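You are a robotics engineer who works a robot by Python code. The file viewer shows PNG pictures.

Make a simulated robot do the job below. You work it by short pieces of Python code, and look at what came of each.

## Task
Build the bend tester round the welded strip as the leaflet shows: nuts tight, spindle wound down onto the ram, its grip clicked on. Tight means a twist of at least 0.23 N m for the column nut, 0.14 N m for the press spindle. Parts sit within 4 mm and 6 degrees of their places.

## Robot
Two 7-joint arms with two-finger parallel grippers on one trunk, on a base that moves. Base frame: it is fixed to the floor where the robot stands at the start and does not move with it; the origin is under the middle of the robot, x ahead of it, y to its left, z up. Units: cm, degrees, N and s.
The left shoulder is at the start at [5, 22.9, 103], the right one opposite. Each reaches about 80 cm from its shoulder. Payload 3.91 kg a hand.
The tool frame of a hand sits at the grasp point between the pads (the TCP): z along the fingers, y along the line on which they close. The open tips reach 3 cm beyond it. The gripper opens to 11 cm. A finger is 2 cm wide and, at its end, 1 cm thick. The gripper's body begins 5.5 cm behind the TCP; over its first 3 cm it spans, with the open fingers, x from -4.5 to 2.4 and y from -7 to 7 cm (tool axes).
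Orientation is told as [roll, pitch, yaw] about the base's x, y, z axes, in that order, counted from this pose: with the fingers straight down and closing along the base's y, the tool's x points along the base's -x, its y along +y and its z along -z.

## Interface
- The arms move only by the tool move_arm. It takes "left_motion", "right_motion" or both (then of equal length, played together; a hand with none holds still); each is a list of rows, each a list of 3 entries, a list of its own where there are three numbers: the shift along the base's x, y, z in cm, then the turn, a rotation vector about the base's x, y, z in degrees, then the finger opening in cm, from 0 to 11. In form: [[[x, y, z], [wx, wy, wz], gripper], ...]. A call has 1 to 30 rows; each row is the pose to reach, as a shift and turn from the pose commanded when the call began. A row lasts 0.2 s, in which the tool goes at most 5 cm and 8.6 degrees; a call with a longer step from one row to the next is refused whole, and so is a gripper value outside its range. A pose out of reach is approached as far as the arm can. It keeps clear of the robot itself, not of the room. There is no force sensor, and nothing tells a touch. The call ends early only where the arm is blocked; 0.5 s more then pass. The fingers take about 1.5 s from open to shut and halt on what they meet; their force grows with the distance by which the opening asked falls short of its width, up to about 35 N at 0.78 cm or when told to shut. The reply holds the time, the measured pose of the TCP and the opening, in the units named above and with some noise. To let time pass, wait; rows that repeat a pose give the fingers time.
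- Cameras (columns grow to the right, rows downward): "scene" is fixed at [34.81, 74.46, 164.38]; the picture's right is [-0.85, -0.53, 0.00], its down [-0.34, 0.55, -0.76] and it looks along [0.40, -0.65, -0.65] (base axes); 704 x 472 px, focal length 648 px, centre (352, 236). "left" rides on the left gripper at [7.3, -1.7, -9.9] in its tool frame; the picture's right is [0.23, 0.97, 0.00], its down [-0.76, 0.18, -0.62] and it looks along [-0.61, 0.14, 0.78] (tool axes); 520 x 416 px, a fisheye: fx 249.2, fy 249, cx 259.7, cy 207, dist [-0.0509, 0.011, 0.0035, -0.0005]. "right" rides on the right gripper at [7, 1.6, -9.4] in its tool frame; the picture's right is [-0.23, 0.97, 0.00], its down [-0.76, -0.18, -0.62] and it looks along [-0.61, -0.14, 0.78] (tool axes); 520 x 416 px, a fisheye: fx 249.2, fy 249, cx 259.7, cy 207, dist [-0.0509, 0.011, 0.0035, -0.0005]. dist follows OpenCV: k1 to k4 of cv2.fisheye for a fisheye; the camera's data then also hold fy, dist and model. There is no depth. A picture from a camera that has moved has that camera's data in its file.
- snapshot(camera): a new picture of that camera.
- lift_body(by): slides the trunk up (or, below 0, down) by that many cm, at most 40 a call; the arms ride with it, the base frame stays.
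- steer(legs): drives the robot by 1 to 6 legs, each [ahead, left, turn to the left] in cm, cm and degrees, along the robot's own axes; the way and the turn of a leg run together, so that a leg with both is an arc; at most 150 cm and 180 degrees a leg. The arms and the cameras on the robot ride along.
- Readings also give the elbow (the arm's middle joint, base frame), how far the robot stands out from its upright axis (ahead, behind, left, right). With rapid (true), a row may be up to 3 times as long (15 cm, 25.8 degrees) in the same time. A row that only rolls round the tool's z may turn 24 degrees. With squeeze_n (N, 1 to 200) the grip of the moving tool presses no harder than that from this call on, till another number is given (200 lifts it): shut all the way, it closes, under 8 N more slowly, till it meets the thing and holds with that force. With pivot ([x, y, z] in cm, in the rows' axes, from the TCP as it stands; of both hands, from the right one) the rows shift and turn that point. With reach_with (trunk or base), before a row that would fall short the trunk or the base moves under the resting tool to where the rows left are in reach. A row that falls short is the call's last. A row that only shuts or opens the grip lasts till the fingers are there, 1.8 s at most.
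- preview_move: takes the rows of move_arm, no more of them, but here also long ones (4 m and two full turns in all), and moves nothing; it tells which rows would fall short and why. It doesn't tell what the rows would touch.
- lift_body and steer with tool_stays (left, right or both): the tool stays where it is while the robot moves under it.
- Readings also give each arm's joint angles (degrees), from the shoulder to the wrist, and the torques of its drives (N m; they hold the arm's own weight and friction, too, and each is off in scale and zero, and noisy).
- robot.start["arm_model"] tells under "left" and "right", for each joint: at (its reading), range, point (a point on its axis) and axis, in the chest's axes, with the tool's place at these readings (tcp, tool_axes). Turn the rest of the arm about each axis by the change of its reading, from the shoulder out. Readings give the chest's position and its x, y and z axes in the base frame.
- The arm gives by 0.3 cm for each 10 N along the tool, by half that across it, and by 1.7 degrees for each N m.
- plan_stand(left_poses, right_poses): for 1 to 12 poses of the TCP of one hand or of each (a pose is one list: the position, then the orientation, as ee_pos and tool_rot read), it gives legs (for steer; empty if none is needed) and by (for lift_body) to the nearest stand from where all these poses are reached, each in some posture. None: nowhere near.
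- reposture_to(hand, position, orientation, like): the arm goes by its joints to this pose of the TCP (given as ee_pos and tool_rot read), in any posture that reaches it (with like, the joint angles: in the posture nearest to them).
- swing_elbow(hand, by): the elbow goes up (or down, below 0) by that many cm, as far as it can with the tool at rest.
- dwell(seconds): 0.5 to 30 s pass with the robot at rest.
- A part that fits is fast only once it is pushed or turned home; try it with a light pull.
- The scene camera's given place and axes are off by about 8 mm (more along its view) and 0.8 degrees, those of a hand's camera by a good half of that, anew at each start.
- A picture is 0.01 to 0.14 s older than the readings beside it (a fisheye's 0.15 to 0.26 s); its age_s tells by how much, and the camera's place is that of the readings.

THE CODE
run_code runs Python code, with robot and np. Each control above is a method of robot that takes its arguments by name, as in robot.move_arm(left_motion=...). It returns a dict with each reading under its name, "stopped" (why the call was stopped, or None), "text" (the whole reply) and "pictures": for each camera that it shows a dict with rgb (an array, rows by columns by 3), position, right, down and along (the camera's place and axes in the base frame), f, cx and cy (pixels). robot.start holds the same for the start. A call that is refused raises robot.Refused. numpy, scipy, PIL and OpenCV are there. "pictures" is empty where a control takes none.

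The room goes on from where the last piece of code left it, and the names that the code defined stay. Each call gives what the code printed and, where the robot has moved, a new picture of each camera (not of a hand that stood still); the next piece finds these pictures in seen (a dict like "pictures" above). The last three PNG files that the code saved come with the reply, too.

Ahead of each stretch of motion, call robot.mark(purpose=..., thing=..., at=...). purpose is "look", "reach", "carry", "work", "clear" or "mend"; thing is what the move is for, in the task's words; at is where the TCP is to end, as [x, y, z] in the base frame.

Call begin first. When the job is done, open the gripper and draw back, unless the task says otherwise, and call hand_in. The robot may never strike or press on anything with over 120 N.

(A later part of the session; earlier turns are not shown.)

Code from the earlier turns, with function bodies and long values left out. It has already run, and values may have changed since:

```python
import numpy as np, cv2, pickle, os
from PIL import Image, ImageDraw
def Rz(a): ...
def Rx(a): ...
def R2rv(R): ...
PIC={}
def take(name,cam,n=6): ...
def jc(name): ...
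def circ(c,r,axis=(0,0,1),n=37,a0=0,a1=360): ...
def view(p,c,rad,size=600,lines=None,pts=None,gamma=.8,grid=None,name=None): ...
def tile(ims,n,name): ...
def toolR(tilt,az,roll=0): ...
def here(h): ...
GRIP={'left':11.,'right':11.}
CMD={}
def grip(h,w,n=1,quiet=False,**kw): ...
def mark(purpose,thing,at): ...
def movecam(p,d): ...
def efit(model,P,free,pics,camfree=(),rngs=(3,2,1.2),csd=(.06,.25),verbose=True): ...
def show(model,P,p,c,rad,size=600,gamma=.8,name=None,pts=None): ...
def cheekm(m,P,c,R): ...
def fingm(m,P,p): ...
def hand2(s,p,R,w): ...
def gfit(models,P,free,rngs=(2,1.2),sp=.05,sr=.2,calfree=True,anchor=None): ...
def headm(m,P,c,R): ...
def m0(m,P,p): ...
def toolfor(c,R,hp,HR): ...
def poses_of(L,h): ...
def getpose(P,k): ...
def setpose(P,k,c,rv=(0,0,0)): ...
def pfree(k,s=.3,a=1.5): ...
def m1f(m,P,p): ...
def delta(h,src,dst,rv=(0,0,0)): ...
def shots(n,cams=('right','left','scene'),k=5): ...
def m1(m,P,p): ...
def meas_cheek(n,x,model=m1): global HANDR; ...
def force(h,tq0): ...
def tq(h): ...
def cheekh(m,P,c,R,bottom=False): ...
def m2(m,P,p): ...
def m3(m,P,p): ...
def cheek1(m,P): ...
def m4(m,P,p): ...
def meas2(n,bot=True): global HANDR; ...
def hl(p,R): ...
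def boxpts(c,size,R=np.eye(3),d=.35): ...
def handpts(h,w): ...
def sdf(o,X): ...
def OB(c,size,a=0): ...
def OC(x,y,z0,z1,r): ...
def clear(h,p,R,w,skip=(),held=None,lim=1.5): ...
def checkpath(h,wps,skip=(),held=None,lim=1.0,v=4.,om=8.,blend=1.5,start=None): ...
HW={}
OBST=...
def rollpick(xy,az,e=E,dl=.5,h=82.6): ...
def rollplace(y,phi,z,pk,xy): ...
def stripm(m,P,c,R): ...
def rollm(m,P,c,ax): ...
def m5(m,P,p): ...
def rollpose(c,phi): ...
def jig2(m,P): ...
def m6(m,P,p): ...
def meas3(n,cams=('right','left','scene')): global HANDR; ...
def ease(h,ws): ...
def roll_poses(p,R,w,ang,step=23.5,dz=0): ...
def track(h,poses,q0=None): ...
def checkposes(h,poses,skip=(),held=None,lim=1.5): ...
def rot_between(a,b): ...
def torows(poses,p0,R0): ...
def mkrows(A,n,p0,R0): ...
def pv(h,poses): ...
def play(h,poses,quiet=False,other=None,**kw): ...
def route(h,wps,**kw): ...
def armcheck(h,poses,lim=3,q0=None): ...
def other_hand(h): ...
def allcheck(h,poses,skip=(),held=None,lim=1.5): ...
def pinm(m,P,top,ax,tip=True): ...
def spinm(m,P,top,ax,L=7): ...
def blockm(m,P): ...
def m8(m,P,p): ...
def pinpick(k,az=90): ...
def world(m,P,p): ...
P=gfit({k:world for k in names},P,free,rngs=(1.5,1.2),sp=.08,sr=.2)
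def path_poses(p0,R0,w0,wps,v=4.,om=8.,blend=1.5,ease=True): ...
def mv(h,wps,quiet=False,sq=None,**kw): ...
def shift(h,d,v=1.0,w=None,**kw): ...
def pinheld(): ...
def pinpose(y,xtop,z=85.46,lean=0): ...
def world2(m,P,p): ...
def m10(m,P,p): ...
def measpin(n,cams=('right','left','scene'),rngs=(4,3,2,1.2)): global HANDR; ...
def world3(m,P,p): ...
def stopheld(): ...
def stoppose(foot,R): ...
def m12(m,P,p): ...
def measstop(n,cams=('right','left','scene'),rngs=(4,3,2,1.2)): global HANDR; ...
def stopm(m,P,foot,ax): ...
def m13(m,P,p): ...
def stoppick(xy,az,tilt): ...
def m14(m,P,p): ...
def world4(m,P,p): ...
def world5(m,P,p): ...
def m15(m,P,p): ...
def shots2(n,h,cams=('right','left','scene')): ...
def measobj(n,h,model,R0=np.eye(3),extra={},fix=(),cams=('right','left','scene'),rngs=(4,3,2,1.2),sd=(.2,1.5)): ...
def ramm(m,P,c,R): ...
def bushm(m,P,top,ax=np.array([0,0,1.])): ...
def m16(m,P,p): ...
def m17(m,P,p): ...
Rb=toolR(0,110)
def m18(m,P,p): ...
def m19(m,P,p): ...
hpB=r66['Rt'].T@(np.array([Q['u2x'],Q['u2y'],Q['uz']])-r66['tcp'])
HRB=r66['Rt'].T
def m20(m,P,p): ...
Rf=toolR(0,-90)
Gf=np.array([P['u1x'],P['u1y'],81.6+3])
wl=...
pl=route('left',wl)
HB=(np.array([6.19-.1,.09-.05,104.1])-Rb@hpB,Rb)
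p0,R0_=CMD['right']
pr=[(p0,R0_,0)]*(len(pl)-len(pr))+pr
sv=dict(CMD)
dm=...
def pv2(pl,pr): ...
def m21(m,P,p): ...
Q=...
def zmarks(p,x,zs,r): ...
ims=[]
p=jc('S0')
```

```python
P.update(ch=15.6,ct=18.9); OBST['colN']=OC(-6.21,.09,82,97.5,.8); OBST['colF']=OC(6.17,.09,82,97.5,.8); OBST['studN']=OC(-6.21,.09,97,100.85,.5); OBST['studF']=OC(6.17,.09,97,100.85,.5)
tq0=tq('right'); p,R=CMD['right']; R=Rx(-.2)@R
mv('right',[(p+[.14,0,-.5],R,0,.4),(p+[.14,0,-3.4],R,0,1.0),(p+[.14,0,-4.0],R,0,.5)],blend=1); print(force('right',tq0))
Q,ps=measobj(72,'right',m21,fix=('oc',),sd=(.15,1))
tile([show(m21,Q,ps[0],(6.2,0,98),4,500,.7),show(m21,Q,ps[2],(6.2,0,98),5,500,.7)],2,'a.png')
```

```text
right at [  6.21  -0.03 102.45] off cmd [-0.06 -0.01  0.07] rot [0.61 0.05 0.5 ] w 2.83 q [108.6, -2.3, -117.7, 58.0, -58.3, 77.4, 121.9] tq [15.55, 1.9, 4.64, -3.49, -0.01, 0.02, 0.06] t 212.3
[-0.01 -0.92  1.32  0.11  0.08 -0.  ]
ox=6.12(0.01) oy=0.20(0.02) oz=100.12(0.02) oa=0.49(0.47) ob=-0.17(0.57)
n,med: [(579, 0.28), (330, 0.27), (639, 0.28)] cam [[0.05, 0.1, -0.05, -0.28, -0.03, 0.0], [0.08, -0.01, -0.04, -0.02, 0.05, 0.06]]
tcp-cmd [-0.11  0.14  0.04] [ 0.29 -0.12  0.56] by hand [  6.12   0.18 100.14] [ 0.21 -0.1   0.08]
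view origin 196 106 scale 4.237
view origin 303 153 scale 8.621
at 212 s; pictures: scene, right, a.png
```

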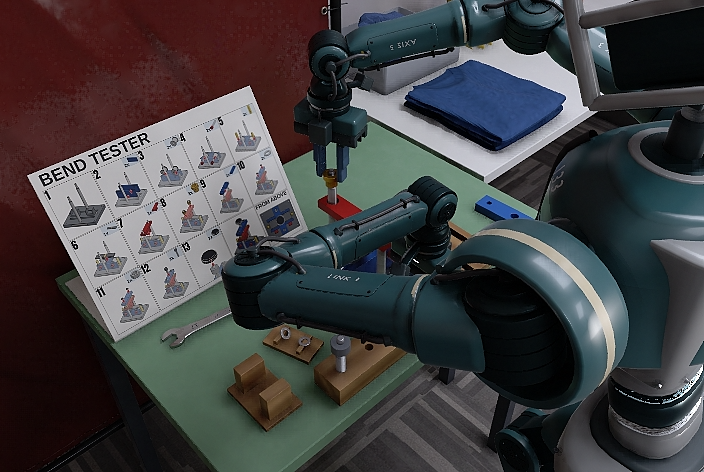

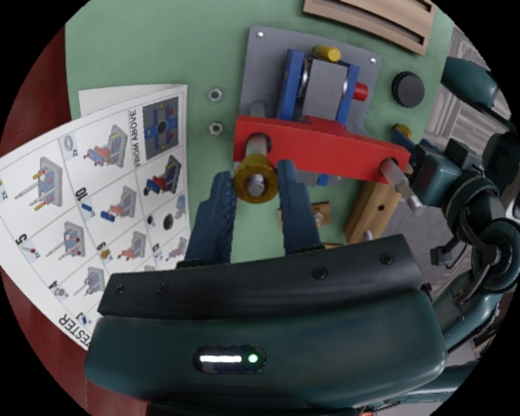

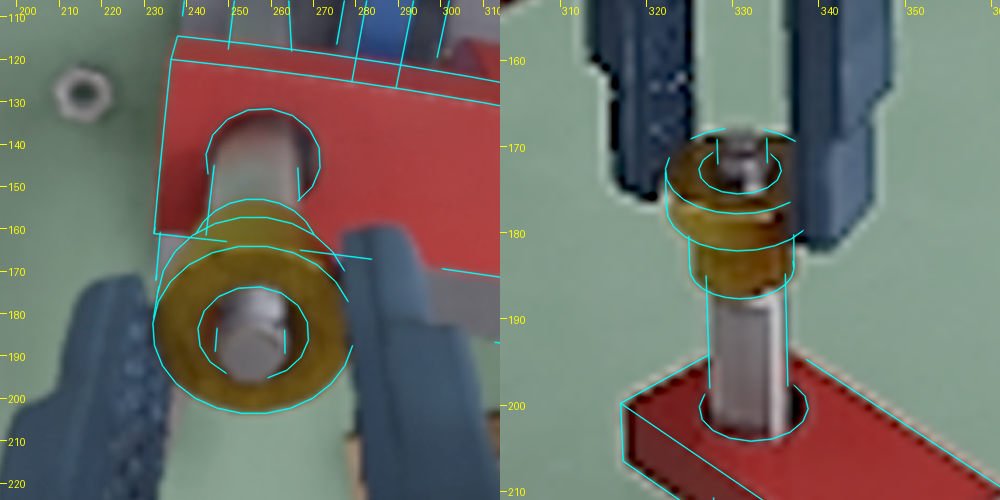

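```python
p,R=CMD['right']
mv('right',[(p+[.06,-.1,-.1],R,0,.15),(p+[.06,-.1,-.85],R,0,.3)],blend=1); F=force('right',tq0); print(F)
if F[2]<6:
    shift('right',(0,0,-2.45),v=.7); print(force('right',tq0))
Q,ps=measobj(73,'right',m21,fix=('oc',),sd=(.15,1),extra={'m_x':.2,'m_y':.3,'m_a':2})
tile([show(m21,Q,ps[0],(6.2,0,96),4,500,.7),show(m21,Q,ps[2],(6.2,0,96),5,500,.7)],2,'a.png')
```

```text
right at [  6.24  -0.17 102.03] off cmd [-0.1  -0.05  0.5 ] rot [ 0.64 -0.05  0.4 ] w 2.83 q [108.1, -2.3, -117.8, 57.5, -58.5, 77.2, 121.5] tq [10.41, 1.31, 2.3, -1.96, -0.16, -0.2, 0.08] t 213.7
[-0.3  -0.85 12.24  0.01  0.27  0.02]
ox=6.29(0.02) oy=0.06(0.02) oz=99.79(0.03) oa=0.63(0.53) ob=-0.36(0.58) m_x=-0.16(0.01) m_y=0.08(0.01) m_a=0.06(0.46)
n,med: [(549, 0.3), (317, 0.28), (641, 0.27)] cam [[0.08, 0.15, -0.04, -0.24, 0.02, 0.01], [0.02, 0.01, -0.1, -0.08, 0.07, 0.07]]
tcp-cmd [0.01 0.12 0.54] [ 0.4  -0.11  0.53] by hand [ 6.3   0.06 99.79] [ 0.31 -0.09  0.05]
view origin 204 102 scale 4.630
view origin 303 162 scale 8.621
at 214 s; pictures: scene, right, a.png
```

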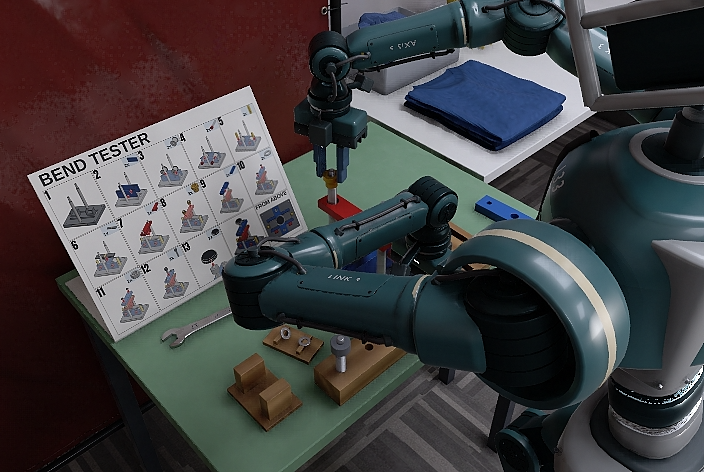

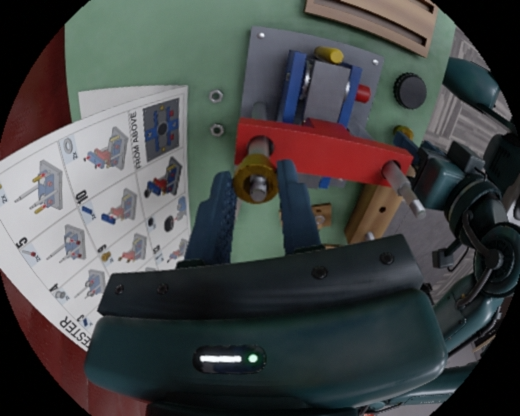

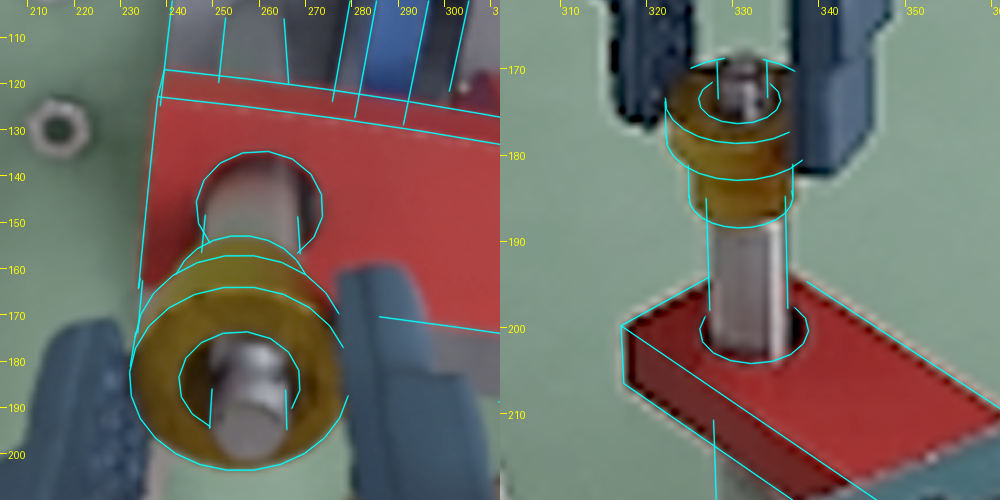

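```python
p,R=CMD['right']
mv('right',[(p+[-.05,0,.33],R,0,.3),(p+[-.17,0.02,.33],R,0,.08)],blend=1); F=force('right',tq0); print(F)
Q,ps=measobj(74,'right',m21,fix=('oc',),sd=(.15,1))
```

```text
right at [  6.27   0.05 102.13] off cmd [0.11 0.15 0.27] rot [ 0.21 -0.32  0.3 ] w 2.83 q [108.5, -2.4, -118.0, 58.1, -58.8, 77.1, 122.1] tq [13.78, 1.76, 3.67, -2.33, 0.08, 0.29, 0.08] t 215.0
[ 2.82  0.73  4.95 -0.03  0.38  0.02]
ox=6.24(0.01) oy=0.09(0.02) oz=99.80(0.03) oa=-0.25(0.52) ob=-0.43(0.56)
n,med: [(564, 0.27), (326, 0.28), (630, 0.28)] cam [[-0.02, -0.02, -0.02, -0.3, -0.04, 0.07], [0.04, -0.05, -0.03, -0.04, 0.03, 0.06]]
tcp-cmd [0.1  0.13 0.23] [-0.13 -0.43  0.43] by hand [ 6.24  0.07 99.81] [-0.22 -0.41 -0.05]
at 215 s; pictures: scene
```

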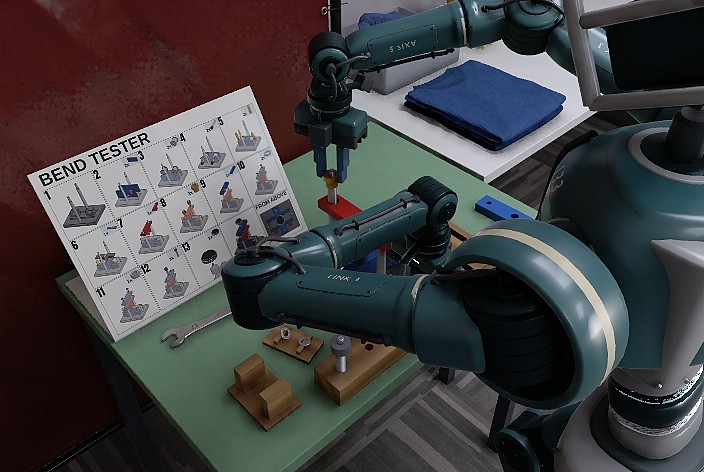

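```python
shift('right',(-.12,0,0),v=.06); F=force('right',tq0); print(F)
Q,ps=measobj(75,'right',m21,fix=('oc',),sd=(.15,1))
```

```text
right at [  6.2    0.03 102.03] off cmd [0.15 0.13 0.17] rot [ 0.18 -0.22  0.3 ] w 2.83 q [108.5, -2.3, -118.0, 58.5, -58.8, 77.0, 122.3] tq [16.12, 2.97, 4.41, -3.19, 0.02, 0.52, 0.08] t 216.3
[ 3.22  2.61 -0.12 -0.16  0.36  0.01]
ox=6.11(0.01) oy=0.11(0.02) oz=99.67(0.03) oa=0.41(0.47) ob=-0.36(0.57)
n,med: [(575, 0.28), (323, 0.29), (637, 0.27)] cam [[-0.01, 0.08, -0.04, -0.27, -0.07, 0.11], [0.05, -0.06, -0.03, -0.04, 0.03, 0.08]]
tcp-cmd [0.11 0.16 0.09] [-0.13 -0.31  0.51] by hand [ 6.12  0.11 99.67] [-0.22 -0.3   0.04]
at 216 s; pictures: scene
```

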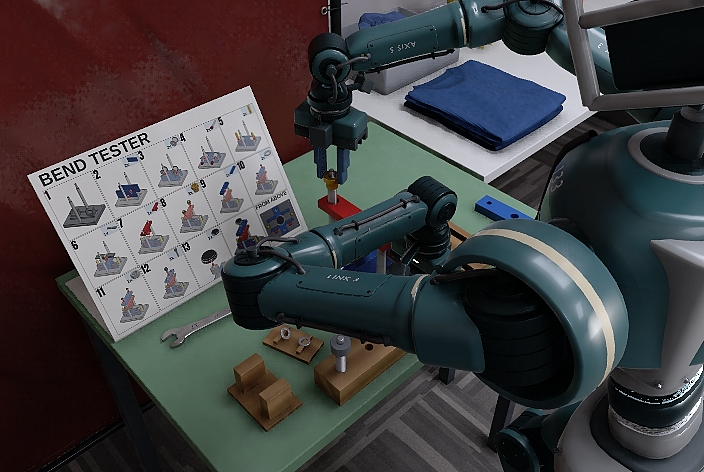

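```python
shift('right',(.04,0,-.7),v=.4,ease=False); F=force('right',tq0); print(F)
if F[2]<6:
    p,R=CMD['right']; mv('right',[(p+[0,0,-2.1],R,0,.8),(p+[0,0,-2.85],R,0,.3)],blend=1); print(force('right',tq0))
Q,ps=measobj(76,'right',m21,fix=('oc',),sd=(.15,1),extra={'m_x':.2,'m_y':.3,'m_a':2})
tile([show(m21,Q,ps[0],(6.2,0,95),4,500,.7),show(m21,Q,ps[2],(6.2,0,95),5,500,.7)],2,'a.png')
```

```text
right at [  6.1   -0.04 101.32] off cmd [0.02 0.06 0.16] rot [ 0.3  -0.28  0.3 ] w 2.83 q [107.8, -2.2, -118.3, 58.8, -59.2, 76.1, 122.6] tq [14.64, 2.57, 3.72, -2.72, -0.08, 0.75, 0.09] t 217.3
[3.21 2.39 2.38 0.11 0.3  0.03]
right at [ 6.2   0.02 98.6 ] off cmd [0.12 0.12 0.29] rot [ 0.24 -0.41  0.4 ] w 2.83 q [105.3, -2.4, -119.5, 59.2, -60.6, 73.4, 123.1] tq [13.76, 2.45, 3.16, -1.9, 0.06, 1.08, 0.07] t 219.2
[5.68 3.68 3.66 0.05 0.46 0.  ]
ox=6.12(0.01) oy=0.10(0.02) oz=96.30(0.04) oa=-0.36(0.82) ob=-0.84(0.80) m_x=-0.12(0.01) m_y=0.11(0.01) m_a=-0.54(0.50)
n,med: [(510, 0.29), (310, 0.27), (619, 0.28)] cam [[0.05, 0.06, -0.07, -0.33, 0.03, 0.14], [0.02, -0.07, -0.0, -0.02, 0.04, 0.07]]
tcp-cmd [0.07 0.18 0.2 ] [-0.01 -0.39  0.56] by hand [ 6.12  0.14 96.22] [-0.1  -0.38  0.08]
view origin 193 111 scale 4.032
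view origin 303 167 scale 8.621
at 219 s; pictures: scene, right, a.png
```

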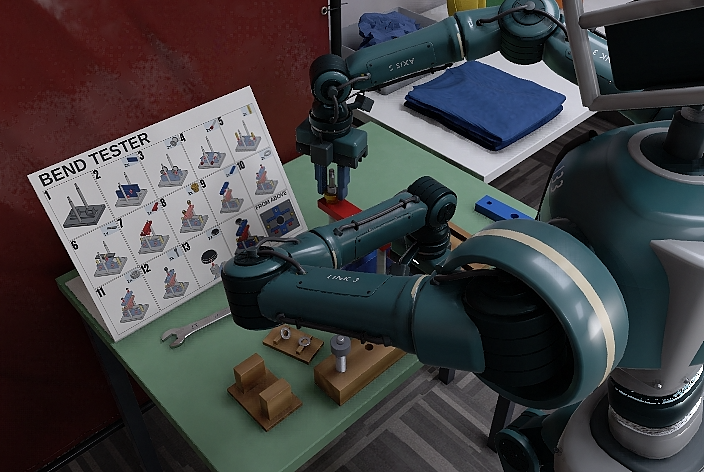

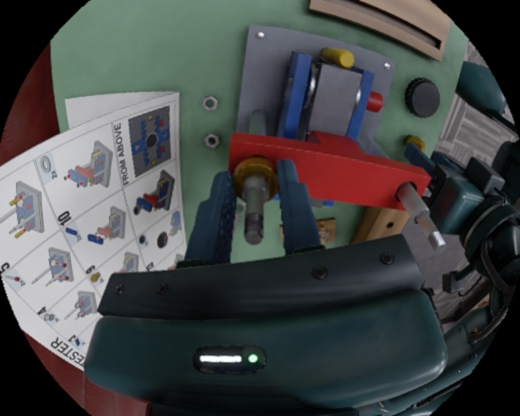

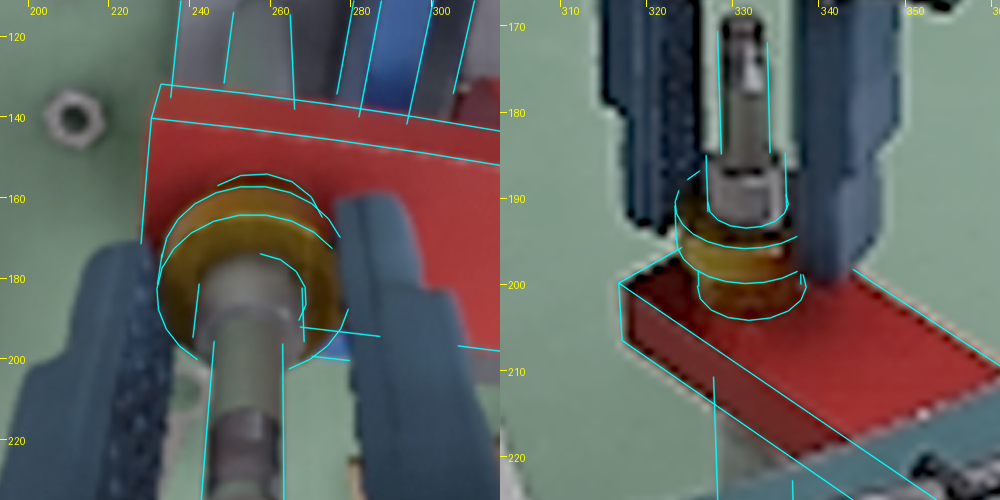

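```python
mark('work','rear brass bush',CMD['right'][0]-[0,0,1.1])
shift('right',(.1,.05,-1.6),v=.4); print(force('right',tq0))
Q,ps=measobj(77,'right',m21,fix=('oc',),sd=(.15,1),extra={'m_x':.2,'m_y':.3,'m_a':2})
tile([show(m21,Q,ps[0],(6.2,0,95),4,450,.7),view(ps[2],(6.2,0,95),4,450,gamma=.7)],2,'a.png')
```

```text
right at [ 6.3   0.07 97.48] off cmd [0.12 0.12 0.77] rot [ 0.18 -0.22  0.4 ] w 2.83 q [103.8, -3.0, -119.9, 58.0, -61.0, 73.0, 122.7] tq [10.96, 1.09, 2.03, -1.33, -0.05, 0.06, 0.11] t 220.9
[ 3.21  0.38 11.79 -0.02  0.71  0.04]
ox=6.20(0.01) oy=0.05(0.03) oz=95.10(0.04) oa=0.47(0.84) ob=-0.29(0.83) m_x=-0.06(0.01) m_y=0.09(0.01) m_a=-0.56(0.51)
n,med: [(487, 0.33), (308, 0.29), (582, 0.28)] cam [[-0.04, -0.01, -0.1, -0.31, 0.05, 0.02], [0.04, -0.05, -0.02, -0.06, 0.04, 0.08]]
tcp-cmd [0.03 0.12 0.62] [-0.15 -0.17  0.45] by hand [ 6.18  0.12 95.05] [-0.24 -0.16 -0.03]
view origin 189 117 scale 3.409
view origin 309 173 scale 9.783
at 221 s; pictures: scene, right, a.png
```

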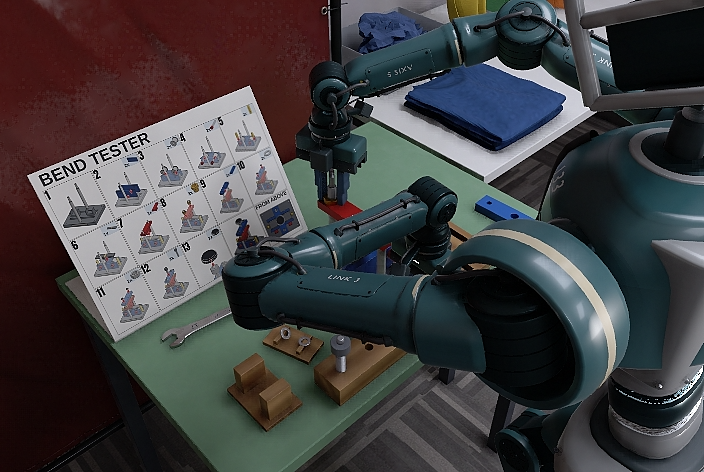

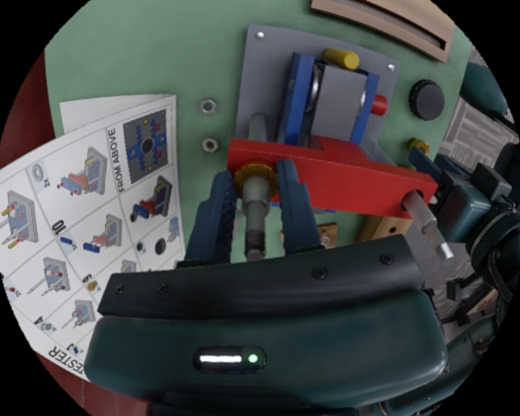

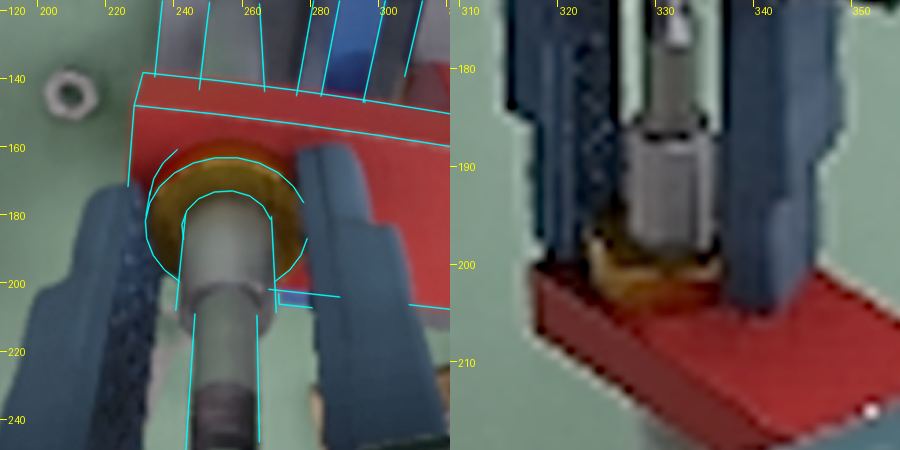

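```python
shift('right',(0,0,-.6),v=.4); print(force('right',tq0))
shift('right',(0,0,1.75),v=.7); print(force('right',tq0))
Q,ps=measobj(78,'right',m21,fix=('oc',),sd=(.15,1),extra={'m_x':.2,'m_y':.3,'m_z':.3,'m_b':2})
tile([show(m21,Q,ps[0],(6.2,0,95),4,450,.7),view(ps[2],(6.2,0,95),4,450,gamma=.7)],2,'a.png')
```

```text
right at [ 6.26 -0.08 97.36] off cmd [ 0.07 -0.03  1.25] rot [ 0.21 -0.32  0.2 ] w 2.83 q [103.6, -2.9, -120.0, 58.1, -61.1, 72.6, 122.8] tq [6.82, 0.83, -0.01, -0.39, -0.23, 0.24, 0.08] t 222.0
[ 2.26  0.57 19.93  0.17  0.57  0.02]
right at [ 6.27  0.1  98.1 ] off cmd [0.09 0.15 0.24] rot [ 0.05 -0.16  0.3 ] w 2.83 q [104.5, -2.8, -119.7, 58.5, -60.9, 73.3, 123.0] tq [16.19, 1.12, 4.98, -2.91, 0.33, 0.38, 0.04] t 223.4
[ 2.59 -0.96 -0.41  0.22  0.08 -0.02]
ox=6.17(0.01) oy=0.11(0.03) oz=95.69(0.04) oa=-0.53(0.85) ob=-0.16(0.82) m_x=-0.06(0.01) m_y=0.03(0.02) m_z=94.24(0.02) m_b=0.24(0.16)
n,med: [(515, 0.33), (313, 0.33), (621, 0.29)] cam [[-0.01, 0.02, -0.18, -0.1, -0.12, -0.08], [0.08, -0.04, -0.07, 0.04, 0.08, 0.05]]
tcp-cmd [ 0.03  0.1  -0.03] [-0.07 -0.38  0.34] by hand [ 6.19  0.1  95.55] [-0.16 -0.37 -0.13]
view origin 192 115 scale 3.516
view origin 309 173 scale 9.783
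at 223 s; pictures: scene, right, a.png
```

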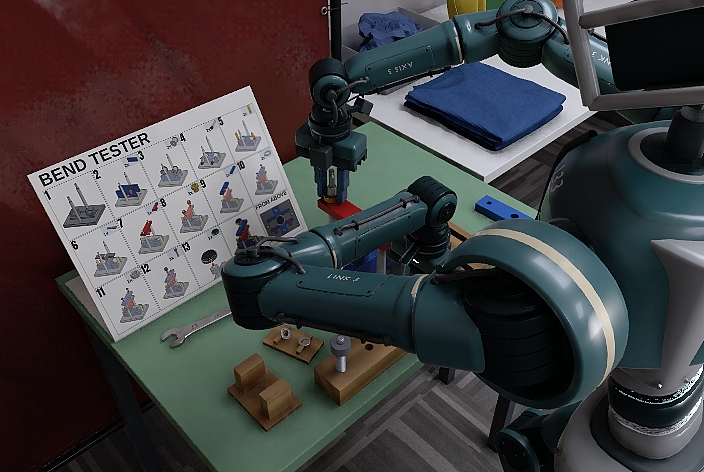

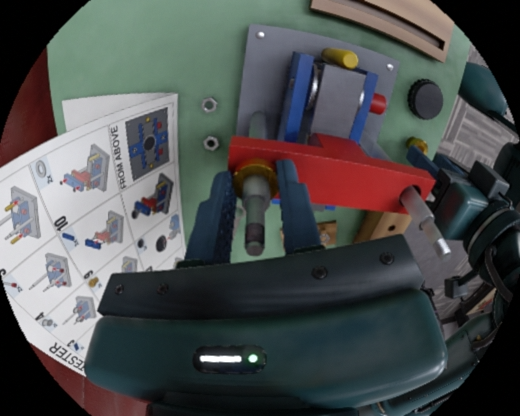

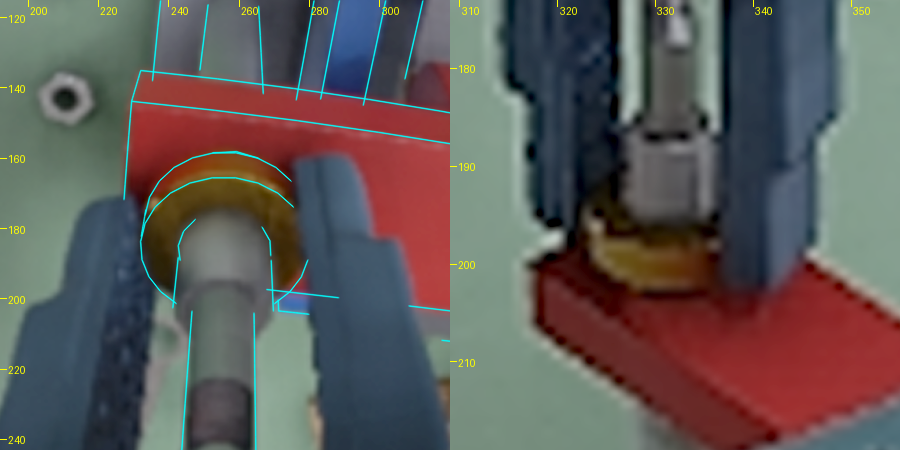

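```python
shift('right',(0,0,-.8),v=.5,quiet=True,ease=False)
mark('clear','rear brass bush',CMD['right'][0]+[0,0,8]); grip('right',3.7,quiet=True); HW['right']=0
setpose(P,'m_',(-.05,.07,94.22)); OBST['bushB']=OC(6.17,.09,94,95.1,1.47)
def m22(m,P,p):
    m19(m,P,p); c,R=getpose(P,'m_'); ramm(m,P,c,R); bushm(m,P,(6.17,.09,95.09))
    if P.get('capin',1): m.line(circ((P['gx'],P['gy'],P['gz']),P['gr'])); m.cyl((P['gx'],P['gy'],80),(P['gx'],P['gy'],81.3),2.85,sil=False,cb=False)
take('L79','left')
Q,(l79,)=efit(m22,P,{'u1x':.1,'u1y':.1,'gx':.1,'gy':.1},[jc('L79')],camfree=[0],csd=(.12,.3),rngs=(3,2,1.2)); offL=l79['tcp']-CMD['left'][0]; print(offL,R2rv(l79['Rt']@CMD['left'][1].T)); P.update(u1x=Q['u1x'],u1y=Q['u1y'])
def m23(m,P,p): headm(m,P,np.array([P['hx'],P['hy'],P['hz']]),Rz(P['ha']))
P['hh']=1.87
Q,_=efit(m23,P,{'hr':.1,'hR':.1,'hd':.1,'hl':.1,'hw':.1},[jc(k) for k in('R49','R50','R16','R3')],camfree=[0,1,2,3],csd=(.1,.15),rngs=(3,2,1.2)); P.update(Q)
Rh=toolR(0,180+P['ha']); Gh=np.array([P['hx'],P['hy'],P['hz']-1.5+3]); p0,R0_=CMD['right']; OBST['head']=OB((P['hx'],P['hy'],80.9),(16.3,4,1.87),P['ha'])
wr=[(p0+[0,0,7.5],R0_,3.7,2.5),((2,-14,104),toolR(0,130),5.2),(Gh+[0,0,8],Rh,5.4),(Gh+[0,0,2.8],Rh,5.4,2.5)]
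pr=route('right',wr); q=allcheck('right',pr)
Gf=np.array([P['u1x'],P['u1y'],81.6+3]); pl=route('left',[(Gf-offL,Rf,3.8)],v=.9); pv2(pl,pr)
```

```text
u1x=-15.39(0.01) u1y=-0.20(0.01) gx=-14.82(0.02) gy=-7.07(0.02)
n,med: [(340, 0.28)] cam [[0.06, -0.04, -0.06, -0.03, 0.08, 0.03]]
[-0.04 -0.01  0.15] [-0.02  0.21  0.02]
hr=0.51(0.01) hR=0.83(0.01) hd=6.19(0.02) hl=16.35(0.04) hw=3.97(0.02)
n,med: [(120, 0.1), (125, 0.12), (122, 0.14), (109, 0.1)] cam [[0.05, 0.12, -0.07, 0.01, -0.04, -0.1], [0.01, 0.04, -0.13, -0.01, -0.08, 0.03], [-0.03, 0.02, 0.01, -0.0, -0.01, 0.01], [-0.05, 0.06, 0.04, -0.0, 0.01, 0.0]]
clearances [(0.34, 'finger', 'bushB', 0), (0.49, 'finger', 'ram', 0), (0.93, 'finger', 'studF', 3), (1.01, 'finger', 'colF', 0), (1.49, 'finger', 'head', 18)]
20 rows; joint margin (20.2, 0, [104.0, -3.0, -119.0, 58.0, -61.0, 74.0, 123.0]) err 0.00 end [  96.   67. -123.  116. -100.   65.   49.] forearm {}
preview: every row is in reach
at 225 s; pictures: scene, right
```

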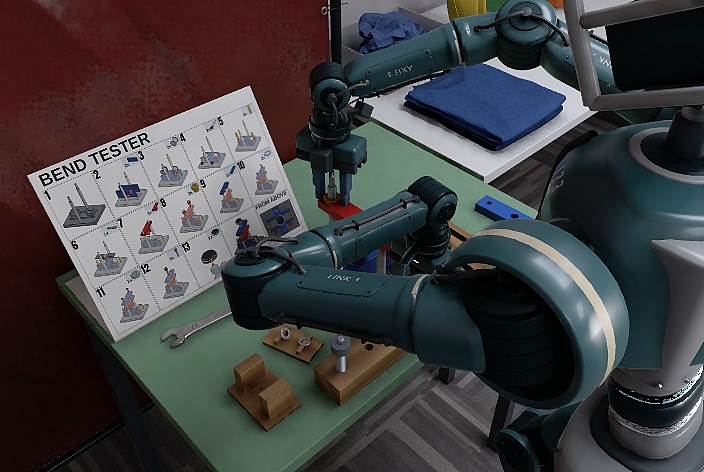

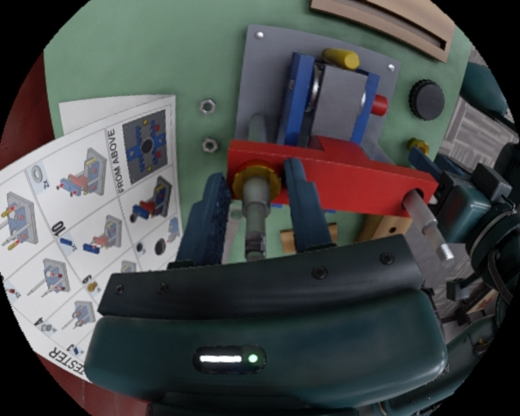

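```python
import glob,os
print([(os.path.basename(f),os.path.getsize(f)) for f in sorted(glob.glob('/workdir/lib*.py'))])
import inspect
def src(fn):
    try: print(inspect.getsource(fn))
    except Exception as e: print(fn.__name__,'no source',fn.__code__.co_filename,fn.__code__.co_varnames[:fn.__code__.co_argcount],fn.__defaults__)
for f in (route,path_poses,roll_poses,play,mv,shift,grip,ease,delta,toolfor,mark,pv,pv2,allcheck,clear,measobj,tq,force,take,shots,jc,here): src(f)
```

```text
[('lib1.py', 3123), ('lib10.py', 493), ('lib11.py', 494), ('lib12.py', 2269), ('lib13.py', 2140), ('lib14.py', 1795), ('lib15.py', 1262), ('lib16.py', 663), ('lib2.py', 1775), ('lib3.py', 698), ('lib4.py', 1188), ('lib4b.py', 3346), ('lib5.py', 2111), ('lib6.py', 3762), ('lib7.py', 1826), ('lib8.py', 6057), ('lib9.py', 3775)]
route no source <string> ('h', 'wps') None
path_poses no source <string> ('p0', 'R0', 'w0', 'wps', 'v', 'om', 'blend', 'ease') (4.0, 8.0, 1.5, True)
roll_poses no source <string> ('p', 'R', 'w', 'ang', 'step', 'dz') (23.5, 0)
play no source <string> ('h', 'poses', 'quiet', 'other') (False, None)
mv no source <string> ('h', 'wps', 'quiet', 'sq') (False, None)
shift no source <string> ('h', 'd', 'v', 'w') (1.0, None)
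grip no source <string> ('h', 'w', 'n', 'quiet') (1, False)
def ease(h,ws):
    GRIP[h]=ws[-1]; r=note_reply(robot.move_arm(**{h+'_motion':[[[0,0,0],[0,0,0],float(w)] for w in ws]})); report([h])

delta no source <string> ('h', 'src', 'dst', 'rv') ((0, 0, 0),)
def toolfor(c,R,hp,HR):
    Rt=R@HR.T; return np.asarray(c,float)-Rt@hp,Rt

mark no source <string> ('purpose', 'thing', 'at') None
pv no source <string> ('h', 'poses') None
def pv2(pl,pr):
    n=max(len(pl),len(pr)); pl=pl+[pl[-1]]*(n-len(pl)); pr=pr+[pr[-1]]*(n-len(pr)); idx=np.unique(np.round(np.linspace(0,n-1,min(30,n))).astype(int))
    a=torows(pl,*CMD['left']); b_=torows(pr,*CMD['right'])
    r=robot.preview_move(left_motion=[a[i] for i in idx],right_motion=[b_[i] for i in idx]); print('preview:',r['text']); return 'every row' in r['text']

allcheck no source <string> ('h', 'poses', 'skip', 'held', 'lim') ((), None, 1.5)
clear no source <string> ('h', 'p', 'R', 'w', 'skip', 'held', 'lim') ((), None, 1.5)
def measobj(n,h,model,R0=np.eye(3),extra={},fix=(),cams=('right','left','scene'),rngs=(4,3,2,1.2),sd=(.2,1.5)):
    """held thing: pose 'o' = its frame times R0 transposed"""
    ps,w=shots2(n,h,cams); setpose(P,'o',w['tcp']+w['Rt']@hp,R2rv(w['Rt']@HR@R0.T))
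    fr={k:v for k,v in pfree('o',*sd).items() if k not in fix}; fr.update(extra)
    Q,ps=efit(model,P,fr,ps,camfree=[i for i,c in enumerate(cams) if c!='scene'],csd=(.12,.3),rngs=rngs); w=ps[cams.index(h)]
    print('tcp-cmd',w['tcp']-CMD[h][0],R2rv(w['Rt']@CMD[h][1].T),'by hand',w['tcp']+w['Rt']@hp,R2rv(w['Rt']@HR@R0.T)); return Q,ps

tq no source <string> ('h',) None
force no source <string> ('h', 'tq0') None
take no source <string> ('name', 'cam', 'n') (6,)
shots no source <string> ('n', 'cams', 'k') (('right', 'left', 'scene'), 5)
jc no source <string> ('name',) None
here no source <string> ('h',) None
at 225 s; pictures: none, as the robot has not moved
```

```python
print({k:(round(float(v),2) if np.isscalar(v) else v) for k,v in P.items()})
print({k:tuple(np.round(x,1).tolist() if hasattr(x,'shape') and x.size<=3 else (x if not hasattr(x,'shape') else 'R') for x in v) for k,v in OBST.items()})
print(CMD,GRIP,HW)
print('Gh',Gh,'Gf',Gf,'offL',offL,len(pr),len(pl))
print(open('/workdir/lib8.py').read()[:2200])
```

```text
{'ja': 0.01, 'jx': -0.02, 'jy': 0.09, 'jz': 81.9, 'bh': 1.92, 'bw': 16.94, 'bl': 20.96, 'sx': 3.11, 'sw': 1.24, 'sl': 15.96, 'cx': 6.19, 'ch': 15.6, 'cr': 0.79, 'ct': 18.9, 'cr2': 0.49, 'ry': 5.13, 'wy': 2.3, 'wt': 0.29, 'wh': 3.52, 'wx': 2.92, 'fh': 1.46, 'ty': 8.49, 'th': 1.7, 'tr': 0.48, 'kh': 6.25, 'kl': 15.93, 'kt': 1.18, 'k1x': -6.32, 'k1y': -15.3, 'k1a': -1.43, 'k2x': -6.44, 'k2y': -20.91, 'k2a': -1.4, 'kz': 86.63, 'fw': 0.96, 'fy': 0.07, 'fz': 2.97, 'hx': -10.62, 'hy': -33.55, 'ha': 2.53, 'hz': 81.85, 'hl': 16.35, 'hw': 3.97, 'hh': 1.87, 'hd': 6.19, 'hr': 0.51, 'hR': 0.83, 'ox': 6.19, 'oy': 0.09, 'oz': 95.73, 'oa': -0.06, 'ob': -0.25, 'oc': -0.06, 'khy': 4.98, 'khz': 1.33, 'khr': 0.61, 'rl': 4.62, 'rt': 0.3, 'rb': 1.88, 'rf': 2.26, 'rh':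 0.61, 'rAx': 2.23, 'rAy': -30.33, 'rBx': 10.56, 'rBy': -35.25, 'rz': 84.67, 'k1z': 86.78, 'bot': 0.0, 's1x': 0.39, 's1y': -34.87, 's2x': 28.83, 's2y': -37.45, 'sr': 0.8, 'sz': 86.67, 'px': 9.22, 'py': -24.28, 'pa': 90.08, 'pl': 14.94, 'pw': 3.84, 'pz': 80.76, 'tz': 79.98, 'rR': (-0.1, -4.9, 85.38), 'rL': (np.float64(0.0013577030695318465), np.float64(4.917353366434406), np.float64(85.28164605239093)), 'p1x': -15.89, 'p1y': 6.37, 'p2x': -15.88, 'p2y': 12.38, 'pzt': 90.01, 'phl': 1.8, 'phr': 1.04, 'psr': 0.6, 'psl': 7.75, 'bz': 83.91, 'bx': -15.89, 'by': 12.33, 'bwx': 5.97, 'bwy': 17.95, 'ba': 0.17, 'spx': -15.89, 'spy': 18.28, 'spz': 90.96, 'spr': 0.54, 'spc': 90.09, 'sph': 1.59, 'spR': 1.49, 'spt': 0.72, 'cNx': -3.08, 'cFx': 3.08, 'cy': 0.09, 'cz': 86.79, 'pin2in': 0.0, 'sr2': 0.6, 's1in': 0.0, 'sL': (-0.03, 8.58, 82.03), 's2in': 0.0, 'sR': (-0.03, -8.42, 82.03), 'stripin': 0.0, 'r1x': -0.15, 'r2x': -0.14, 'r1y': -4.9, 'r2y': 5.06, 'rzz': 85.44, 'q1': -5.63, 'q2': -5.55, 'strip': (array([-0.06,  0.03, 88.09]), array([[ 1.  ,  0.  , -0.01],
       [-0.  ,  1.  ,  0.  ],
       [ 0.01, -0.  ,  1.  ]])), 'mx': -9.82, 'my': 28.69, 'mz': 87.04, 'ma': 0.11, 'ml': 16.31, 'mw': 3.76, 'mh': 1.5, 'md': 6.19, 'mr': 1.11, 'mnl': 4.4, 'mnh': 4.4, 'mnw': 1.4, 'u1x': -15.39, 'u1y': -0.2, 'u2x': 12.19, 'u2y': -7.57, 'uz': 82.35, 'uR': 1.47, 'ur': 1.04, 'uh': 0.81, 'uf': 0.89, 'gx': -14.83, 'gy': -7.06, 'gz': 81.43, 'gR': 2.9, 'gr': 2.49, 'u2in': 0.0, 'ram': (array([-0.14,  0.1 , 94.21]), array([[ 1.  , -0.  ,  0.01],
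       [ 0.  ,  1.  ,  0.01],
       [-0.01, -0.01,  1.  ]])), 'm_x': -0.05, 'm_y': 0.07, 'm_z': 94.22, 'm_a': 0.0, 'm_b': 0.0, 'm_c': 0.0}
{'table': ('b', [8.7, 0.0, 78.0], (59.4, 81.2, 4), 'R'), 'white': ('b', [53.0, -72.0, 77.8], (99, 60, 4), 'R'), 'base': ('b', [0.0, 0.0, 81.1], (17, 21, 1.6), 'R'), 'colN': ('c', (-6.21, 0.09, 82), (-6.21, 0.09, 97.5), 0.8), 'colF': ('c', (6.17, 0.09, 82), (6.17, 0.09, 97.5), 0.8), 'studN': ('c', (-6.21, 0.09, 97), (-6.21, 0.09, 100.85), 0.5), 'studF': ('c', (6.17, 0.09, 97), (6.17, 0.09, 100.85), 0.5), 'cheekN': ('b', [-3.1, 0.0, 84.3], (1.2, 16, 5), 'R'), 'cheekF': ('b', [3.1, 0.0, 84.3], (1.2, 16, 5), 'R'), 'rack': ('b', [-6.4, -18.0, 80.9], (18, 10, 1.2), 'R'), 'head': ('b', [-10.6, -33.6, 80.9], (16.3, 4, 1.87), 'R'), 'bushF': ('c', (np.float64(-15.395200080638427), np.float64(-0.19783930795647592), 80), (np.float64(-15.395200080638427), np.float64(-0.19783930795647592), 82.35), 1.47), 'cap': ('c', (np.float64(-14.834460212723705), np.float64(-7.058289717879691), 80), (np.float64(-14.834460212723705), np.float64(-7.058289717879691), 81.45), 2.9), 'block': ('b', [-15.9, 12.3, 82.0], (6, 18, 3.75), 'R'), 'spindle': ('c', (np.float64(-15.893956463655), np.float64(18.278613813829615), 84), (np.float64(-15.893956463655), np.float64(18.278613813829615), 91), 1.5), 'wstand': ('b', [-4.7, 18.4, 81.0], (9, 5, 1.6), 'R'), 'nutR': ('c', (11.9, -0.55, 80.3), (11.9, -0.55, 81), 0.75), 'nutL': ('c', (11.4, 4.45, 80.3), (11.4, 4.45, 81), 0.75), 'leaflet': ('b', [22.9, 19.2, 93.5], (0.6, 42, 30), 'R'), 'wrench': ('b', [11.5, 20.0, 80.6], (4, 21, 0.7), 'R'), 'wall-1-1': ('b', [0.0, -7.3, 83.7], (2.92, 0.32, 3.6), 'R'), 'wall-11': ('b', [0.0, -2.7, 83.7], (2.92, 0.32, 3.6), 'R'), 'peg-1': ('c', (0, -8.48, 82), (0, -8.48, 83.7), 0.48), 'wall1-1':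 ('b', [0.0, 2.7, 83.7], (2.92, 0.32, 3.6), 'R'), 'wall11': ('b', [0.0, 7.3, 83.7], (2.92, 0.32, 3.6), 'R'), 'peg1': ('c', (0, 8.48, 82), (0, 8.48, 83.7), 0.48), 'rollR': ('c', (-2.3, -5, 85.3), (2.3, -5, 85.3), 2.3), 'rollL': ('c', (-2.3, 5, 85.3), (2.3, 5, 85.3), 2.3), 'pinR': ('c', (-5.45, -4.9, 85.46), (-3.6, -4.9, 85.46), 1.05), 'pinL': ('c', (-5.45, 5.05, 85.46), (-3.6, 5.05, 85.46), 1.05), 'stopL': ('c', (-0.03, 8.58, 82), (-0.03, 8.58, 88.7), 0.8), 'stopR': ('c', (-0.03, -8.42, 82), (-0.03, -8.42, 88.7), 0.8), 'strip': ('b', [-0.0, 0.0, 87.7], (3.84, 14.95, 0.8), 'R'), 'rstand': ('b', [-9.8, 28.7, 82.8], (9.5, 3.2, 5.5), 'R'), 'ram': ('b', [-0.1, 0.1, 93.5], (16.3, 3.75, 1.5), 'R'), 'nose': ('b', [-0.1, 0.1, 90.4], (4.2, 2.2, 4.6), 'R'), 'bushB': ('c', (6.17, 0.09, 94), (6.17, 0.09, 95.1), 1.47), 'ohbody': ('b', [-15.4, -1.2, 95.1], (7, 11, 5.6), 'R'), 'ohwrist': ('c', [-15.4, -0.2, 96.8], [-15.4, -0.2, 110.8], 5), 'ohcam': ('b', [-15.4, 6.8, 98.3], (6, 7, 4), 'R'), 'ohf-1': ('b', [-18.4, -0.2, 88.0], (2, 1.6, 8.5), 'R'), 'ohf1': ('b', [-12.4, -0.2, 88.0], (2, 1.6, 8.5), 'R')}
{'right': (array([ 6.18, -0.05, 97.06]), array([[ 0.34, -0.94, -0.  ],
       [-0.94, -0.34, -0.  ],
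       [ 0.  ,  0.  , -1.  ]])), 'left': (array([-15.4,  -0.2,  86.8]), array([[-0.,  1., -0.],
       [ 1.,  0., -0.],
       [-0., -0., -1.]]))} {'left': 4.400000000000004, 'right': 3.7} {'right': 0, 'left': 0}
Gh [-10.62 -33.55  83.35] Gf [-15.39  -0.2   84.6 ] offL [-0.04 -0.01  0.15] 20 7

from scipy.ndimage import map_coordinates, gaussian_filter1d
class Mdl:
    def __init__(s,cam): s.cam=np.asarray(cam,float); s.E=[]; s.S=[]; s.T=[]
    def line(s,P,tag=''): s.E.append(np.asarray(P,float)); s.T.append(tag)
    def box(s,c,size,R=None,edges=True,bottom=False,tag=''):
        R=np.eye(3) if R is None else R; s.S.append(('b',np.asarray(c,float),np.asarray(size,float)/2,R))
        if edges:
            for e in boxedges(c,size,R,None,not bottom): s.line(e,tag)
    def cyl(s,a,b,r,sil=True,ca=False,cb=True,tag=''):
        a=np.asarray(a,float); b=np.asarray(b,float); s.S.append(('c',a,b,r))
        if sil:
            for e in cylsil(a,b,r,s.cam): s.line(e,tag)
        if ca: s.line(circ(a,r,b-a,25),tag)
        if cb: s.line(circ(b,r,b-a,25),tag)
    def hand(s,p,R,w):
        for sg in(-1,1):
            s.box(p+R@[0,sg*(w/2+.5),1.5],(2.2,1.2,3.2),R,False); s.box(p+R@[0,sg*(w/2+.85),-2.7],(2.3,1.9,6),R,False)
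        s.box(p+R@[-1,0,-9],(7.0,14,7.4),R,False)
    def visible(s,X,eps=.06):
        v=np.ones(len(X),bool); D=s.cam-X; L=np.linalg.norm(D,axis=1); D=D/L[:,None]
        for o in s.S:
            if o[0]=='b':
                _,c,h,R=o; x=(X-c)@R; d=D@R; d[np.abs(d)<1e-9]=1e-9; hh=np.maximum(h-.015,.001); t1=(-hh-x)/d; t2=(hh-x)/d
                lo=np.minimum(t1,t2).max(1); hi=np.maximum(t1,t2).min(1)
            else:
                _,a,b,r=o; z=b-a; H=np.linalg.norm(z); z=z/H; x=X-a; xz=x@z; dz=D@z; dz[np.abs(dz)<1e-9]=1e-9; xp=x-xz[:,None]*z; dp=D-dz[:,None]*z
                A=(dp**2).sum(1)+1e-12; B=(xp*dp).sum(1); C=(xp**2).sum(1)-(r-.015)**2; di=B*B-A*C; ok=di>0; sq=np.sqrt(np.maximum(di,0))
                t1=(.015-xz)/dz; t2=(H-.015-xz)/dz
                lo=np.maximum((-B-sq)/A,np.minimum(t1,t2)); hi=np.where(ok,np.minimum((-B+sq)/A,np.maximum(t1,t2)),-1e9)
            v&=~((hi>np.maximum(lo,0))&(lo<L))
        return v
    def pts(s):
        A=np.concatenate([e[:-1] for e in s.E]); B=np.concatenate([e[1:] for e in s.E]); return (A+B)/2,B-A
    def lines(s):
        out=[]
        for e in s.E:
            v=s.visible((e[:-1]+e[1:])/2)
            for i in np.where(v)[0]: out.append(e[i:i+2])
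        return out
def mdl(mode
at 225 s; pictures: none, as the robot has not moved
```

```python
s=take('S80','scene',5)
Image.fromarray(s['rgb'].astype(np.uint8)).resize((1408,944),Image.LANCZOS).save('a.png')
print(sorted(PIC.keys()))
print(os.getcwd(),[f for f in os.listdir('.') if f.endswith('png')])
```

```text
['L0', 'L1', 'L10', 'L11', 'L12', 'L13', 'L14', 'L15', 'L16', 'L18', 'L19', 'L2', 'L20', 'L21', 'L22', 'L23', 'L25', 'L26', 'L27', 'L3', 'L31', 'L32', 'L33', 'L34', 'L36', 'L37', 'L38', 'L39', 'L40', 'L41', 'L42', 'L44', 'L45', 'L47', 'L48', 'L49', 'L5', 'L51', 'L52', 'L53', 'L54', 'L55', 'L56', 'L58', 'L59', 'L6', 'L60', 'L62', 'L63', 'L64', 'L65', 'L66', 'L67', 'L68', 'L69', 'L7', 'L70', 'L71', 'L72', 'L73', 'L74', 'L75', 'L76', 'L77', 'L78', 'L79', 'L8', 'L9', 'R0', 'R1', 'R10', 'R11', 'R12', 'R13', 'R14', 'R15', 'R16', 'R17', 'R18', 'R19', 'R2', 'R20', 'R21', 'R22', 'R23', 'R24', 'R25', 'R26', 'R27', 'R28', 'R29', 'R3', 'R30', 'R31', 'R32', 'R33', 'R34', 'R34b', 'R35', 'R36', 'R37', 'R38', 'R39', 'R4', 'R40', 'R41', 'R42', 'R43', 'R44', 'R45', 'R46', 'R47', 'R48', 'R49', 'R5', 'R50', 'R51', 'R52', 'R53', 'R54', 'R55', 'R56', 'R57', 'R58', 'R59', 'R6', 'R60', 'R61', 'R62', 'R63', 'R64', 'R65', 'R66', 'R67', 'R68', 'R69', 'R7', 'R70', 'R71', 'R72', 'R73', 'R74', 'R75', 'R76', 'R77', 'R78', 'R8', 'R9', 'S0', 'S1', 'S10', 'S11', 'S12', 'S13', 'S14', 'S15', 'S16', 'S18', 'S19', 'S2', 'S20', 'S21', 'S22', 'S23', 'S25', 'S26', 'S27', 'S3', 'S31', 'S32', 'S33', 'S34', 'S37', 'S38', 'S39', 'S40', 'S41', 'S42', 'S44', 'S45', 'S47', 'S48', 'S49', 'S5', 'S51', 'S52', 'S53', 'S54', 'S55', 'S56', 'S58', 'S59', 'S6', 'S60', 'S62', 'S63', 'S64', 'S65', 'S67', 'S68', 'S69', 'S7', 'S70', 'S71', 'S72', 'S73', 'S74', 'S75', 'S76', 'S77', 'S78', 'S8', 'S80', 'S9']
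/workdir/runs/start0 ['a.png', 'c.png', 'b.png']
at 225 s; pictures: a.png
```

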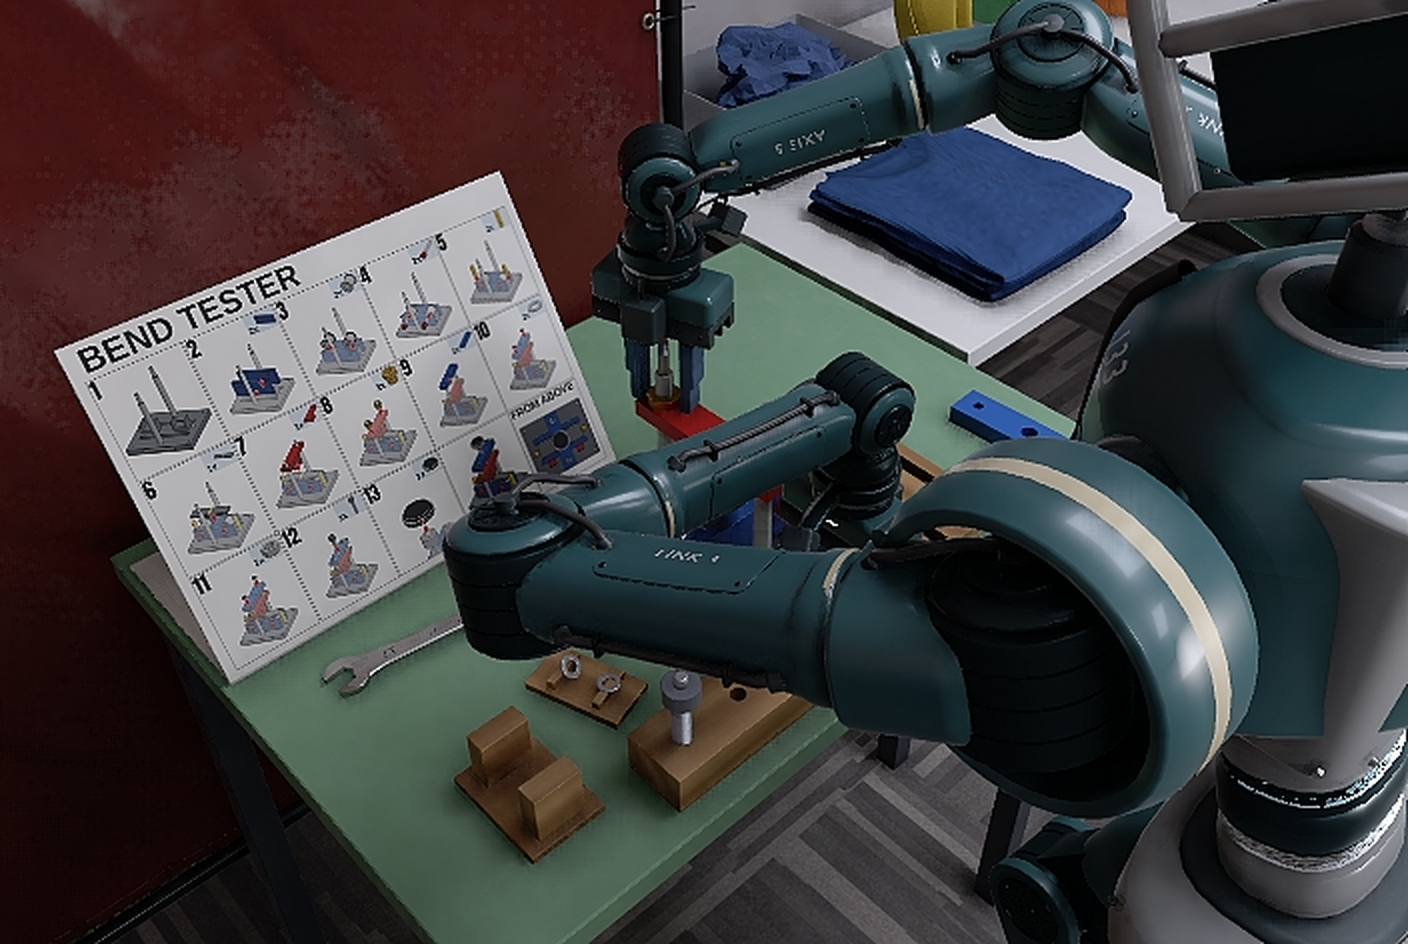

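```python
print([np.round(p,1).tolist() for p,R,w in pr]); print([ (np.round(p,2).tolist(),round(w,1)) for p,R,w in pl])
mark('reach','brass bush',Gf)
play('right',pr,other=pl)
shots(81)
ims=[show(m22,P,jc('L81'),(-15.39,-0.2,82),5,size=600), show(m22,P,jc('R81'),(-10.62,-33.55,82),10,size=600)]
tile(ims,2,'a.png')
```

```text
[[6.2, -0.0, 97.7], [6.2, -0.0, 99.8], [6.2, -0.0, 102.1], [6.0, -0.7, 104.0], [5.1, -3.6, 104.4], [4.0, -7.3, 104.3], [2.9, -10.9, 104.1], [1.6, -14.3, 103.5], [-0.1, -17.2, 101.9], [-1.9, -20.0, 100.1], [-3.7, -22.8, 98.3], [-5.5, -25.6, 96.5], [-7.3, -28.4, 94.7], [-9.1, -31.2, 92.9], [-10.4, -33.2, 90.9], [-10.6, -33.6, 88.6], [-10.6, -33.6, 86.7], [-10.6, -33.6, 86.2], [-10.6, -33.6, 86.2], [-10.6, -33.6, 86.2]]
[([-15.39, -0.2, 86.61], np.float64(4.4)), ([-15.38, -0.19, 85.98], np.float64(4.2)), ([-15.36, -0.19, 85.2], np.float64(4.0)), ([-15.35, -0.19, 84.6], np.float64(3.8)), ([-15.35, -0.19, 84.46], np.float64(3.8)), ([-15.35, -0.19, 84.45], np.float64(3.8)), ([-15.35, -0.19, 84.45], np.float64(3.8))]
right at [-10.44 -33.48  86.17] off cmd [0.18 0.08 0.02] rot [ 0.   -0.1   0.17] w 5.37 q [96.7, 67.1, -122.9, 116.5, -100.3, 65.0, 48.6] tq [9.21, -0.13, 5.67, 0.21, 0.04, -0.02, 0.02] t 229.7
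left at [-15.48  -0.17  84.47] off cmd [-0.13  0.02  0.02] rot [0.1 0.2 0.1] w 3.81 q [69.8, 20.9, -97.3, 112.4, 67.2, -84.3, 3.7] tq [11.3, -0.8, 5.44, 2.15, 0.06, -0.03, -0.01] t 229.7
view origin 167 91 scale 3.529
view origin 108 23 scale 2.041
at 230 s; pictures: scene, right, left, a.png
```

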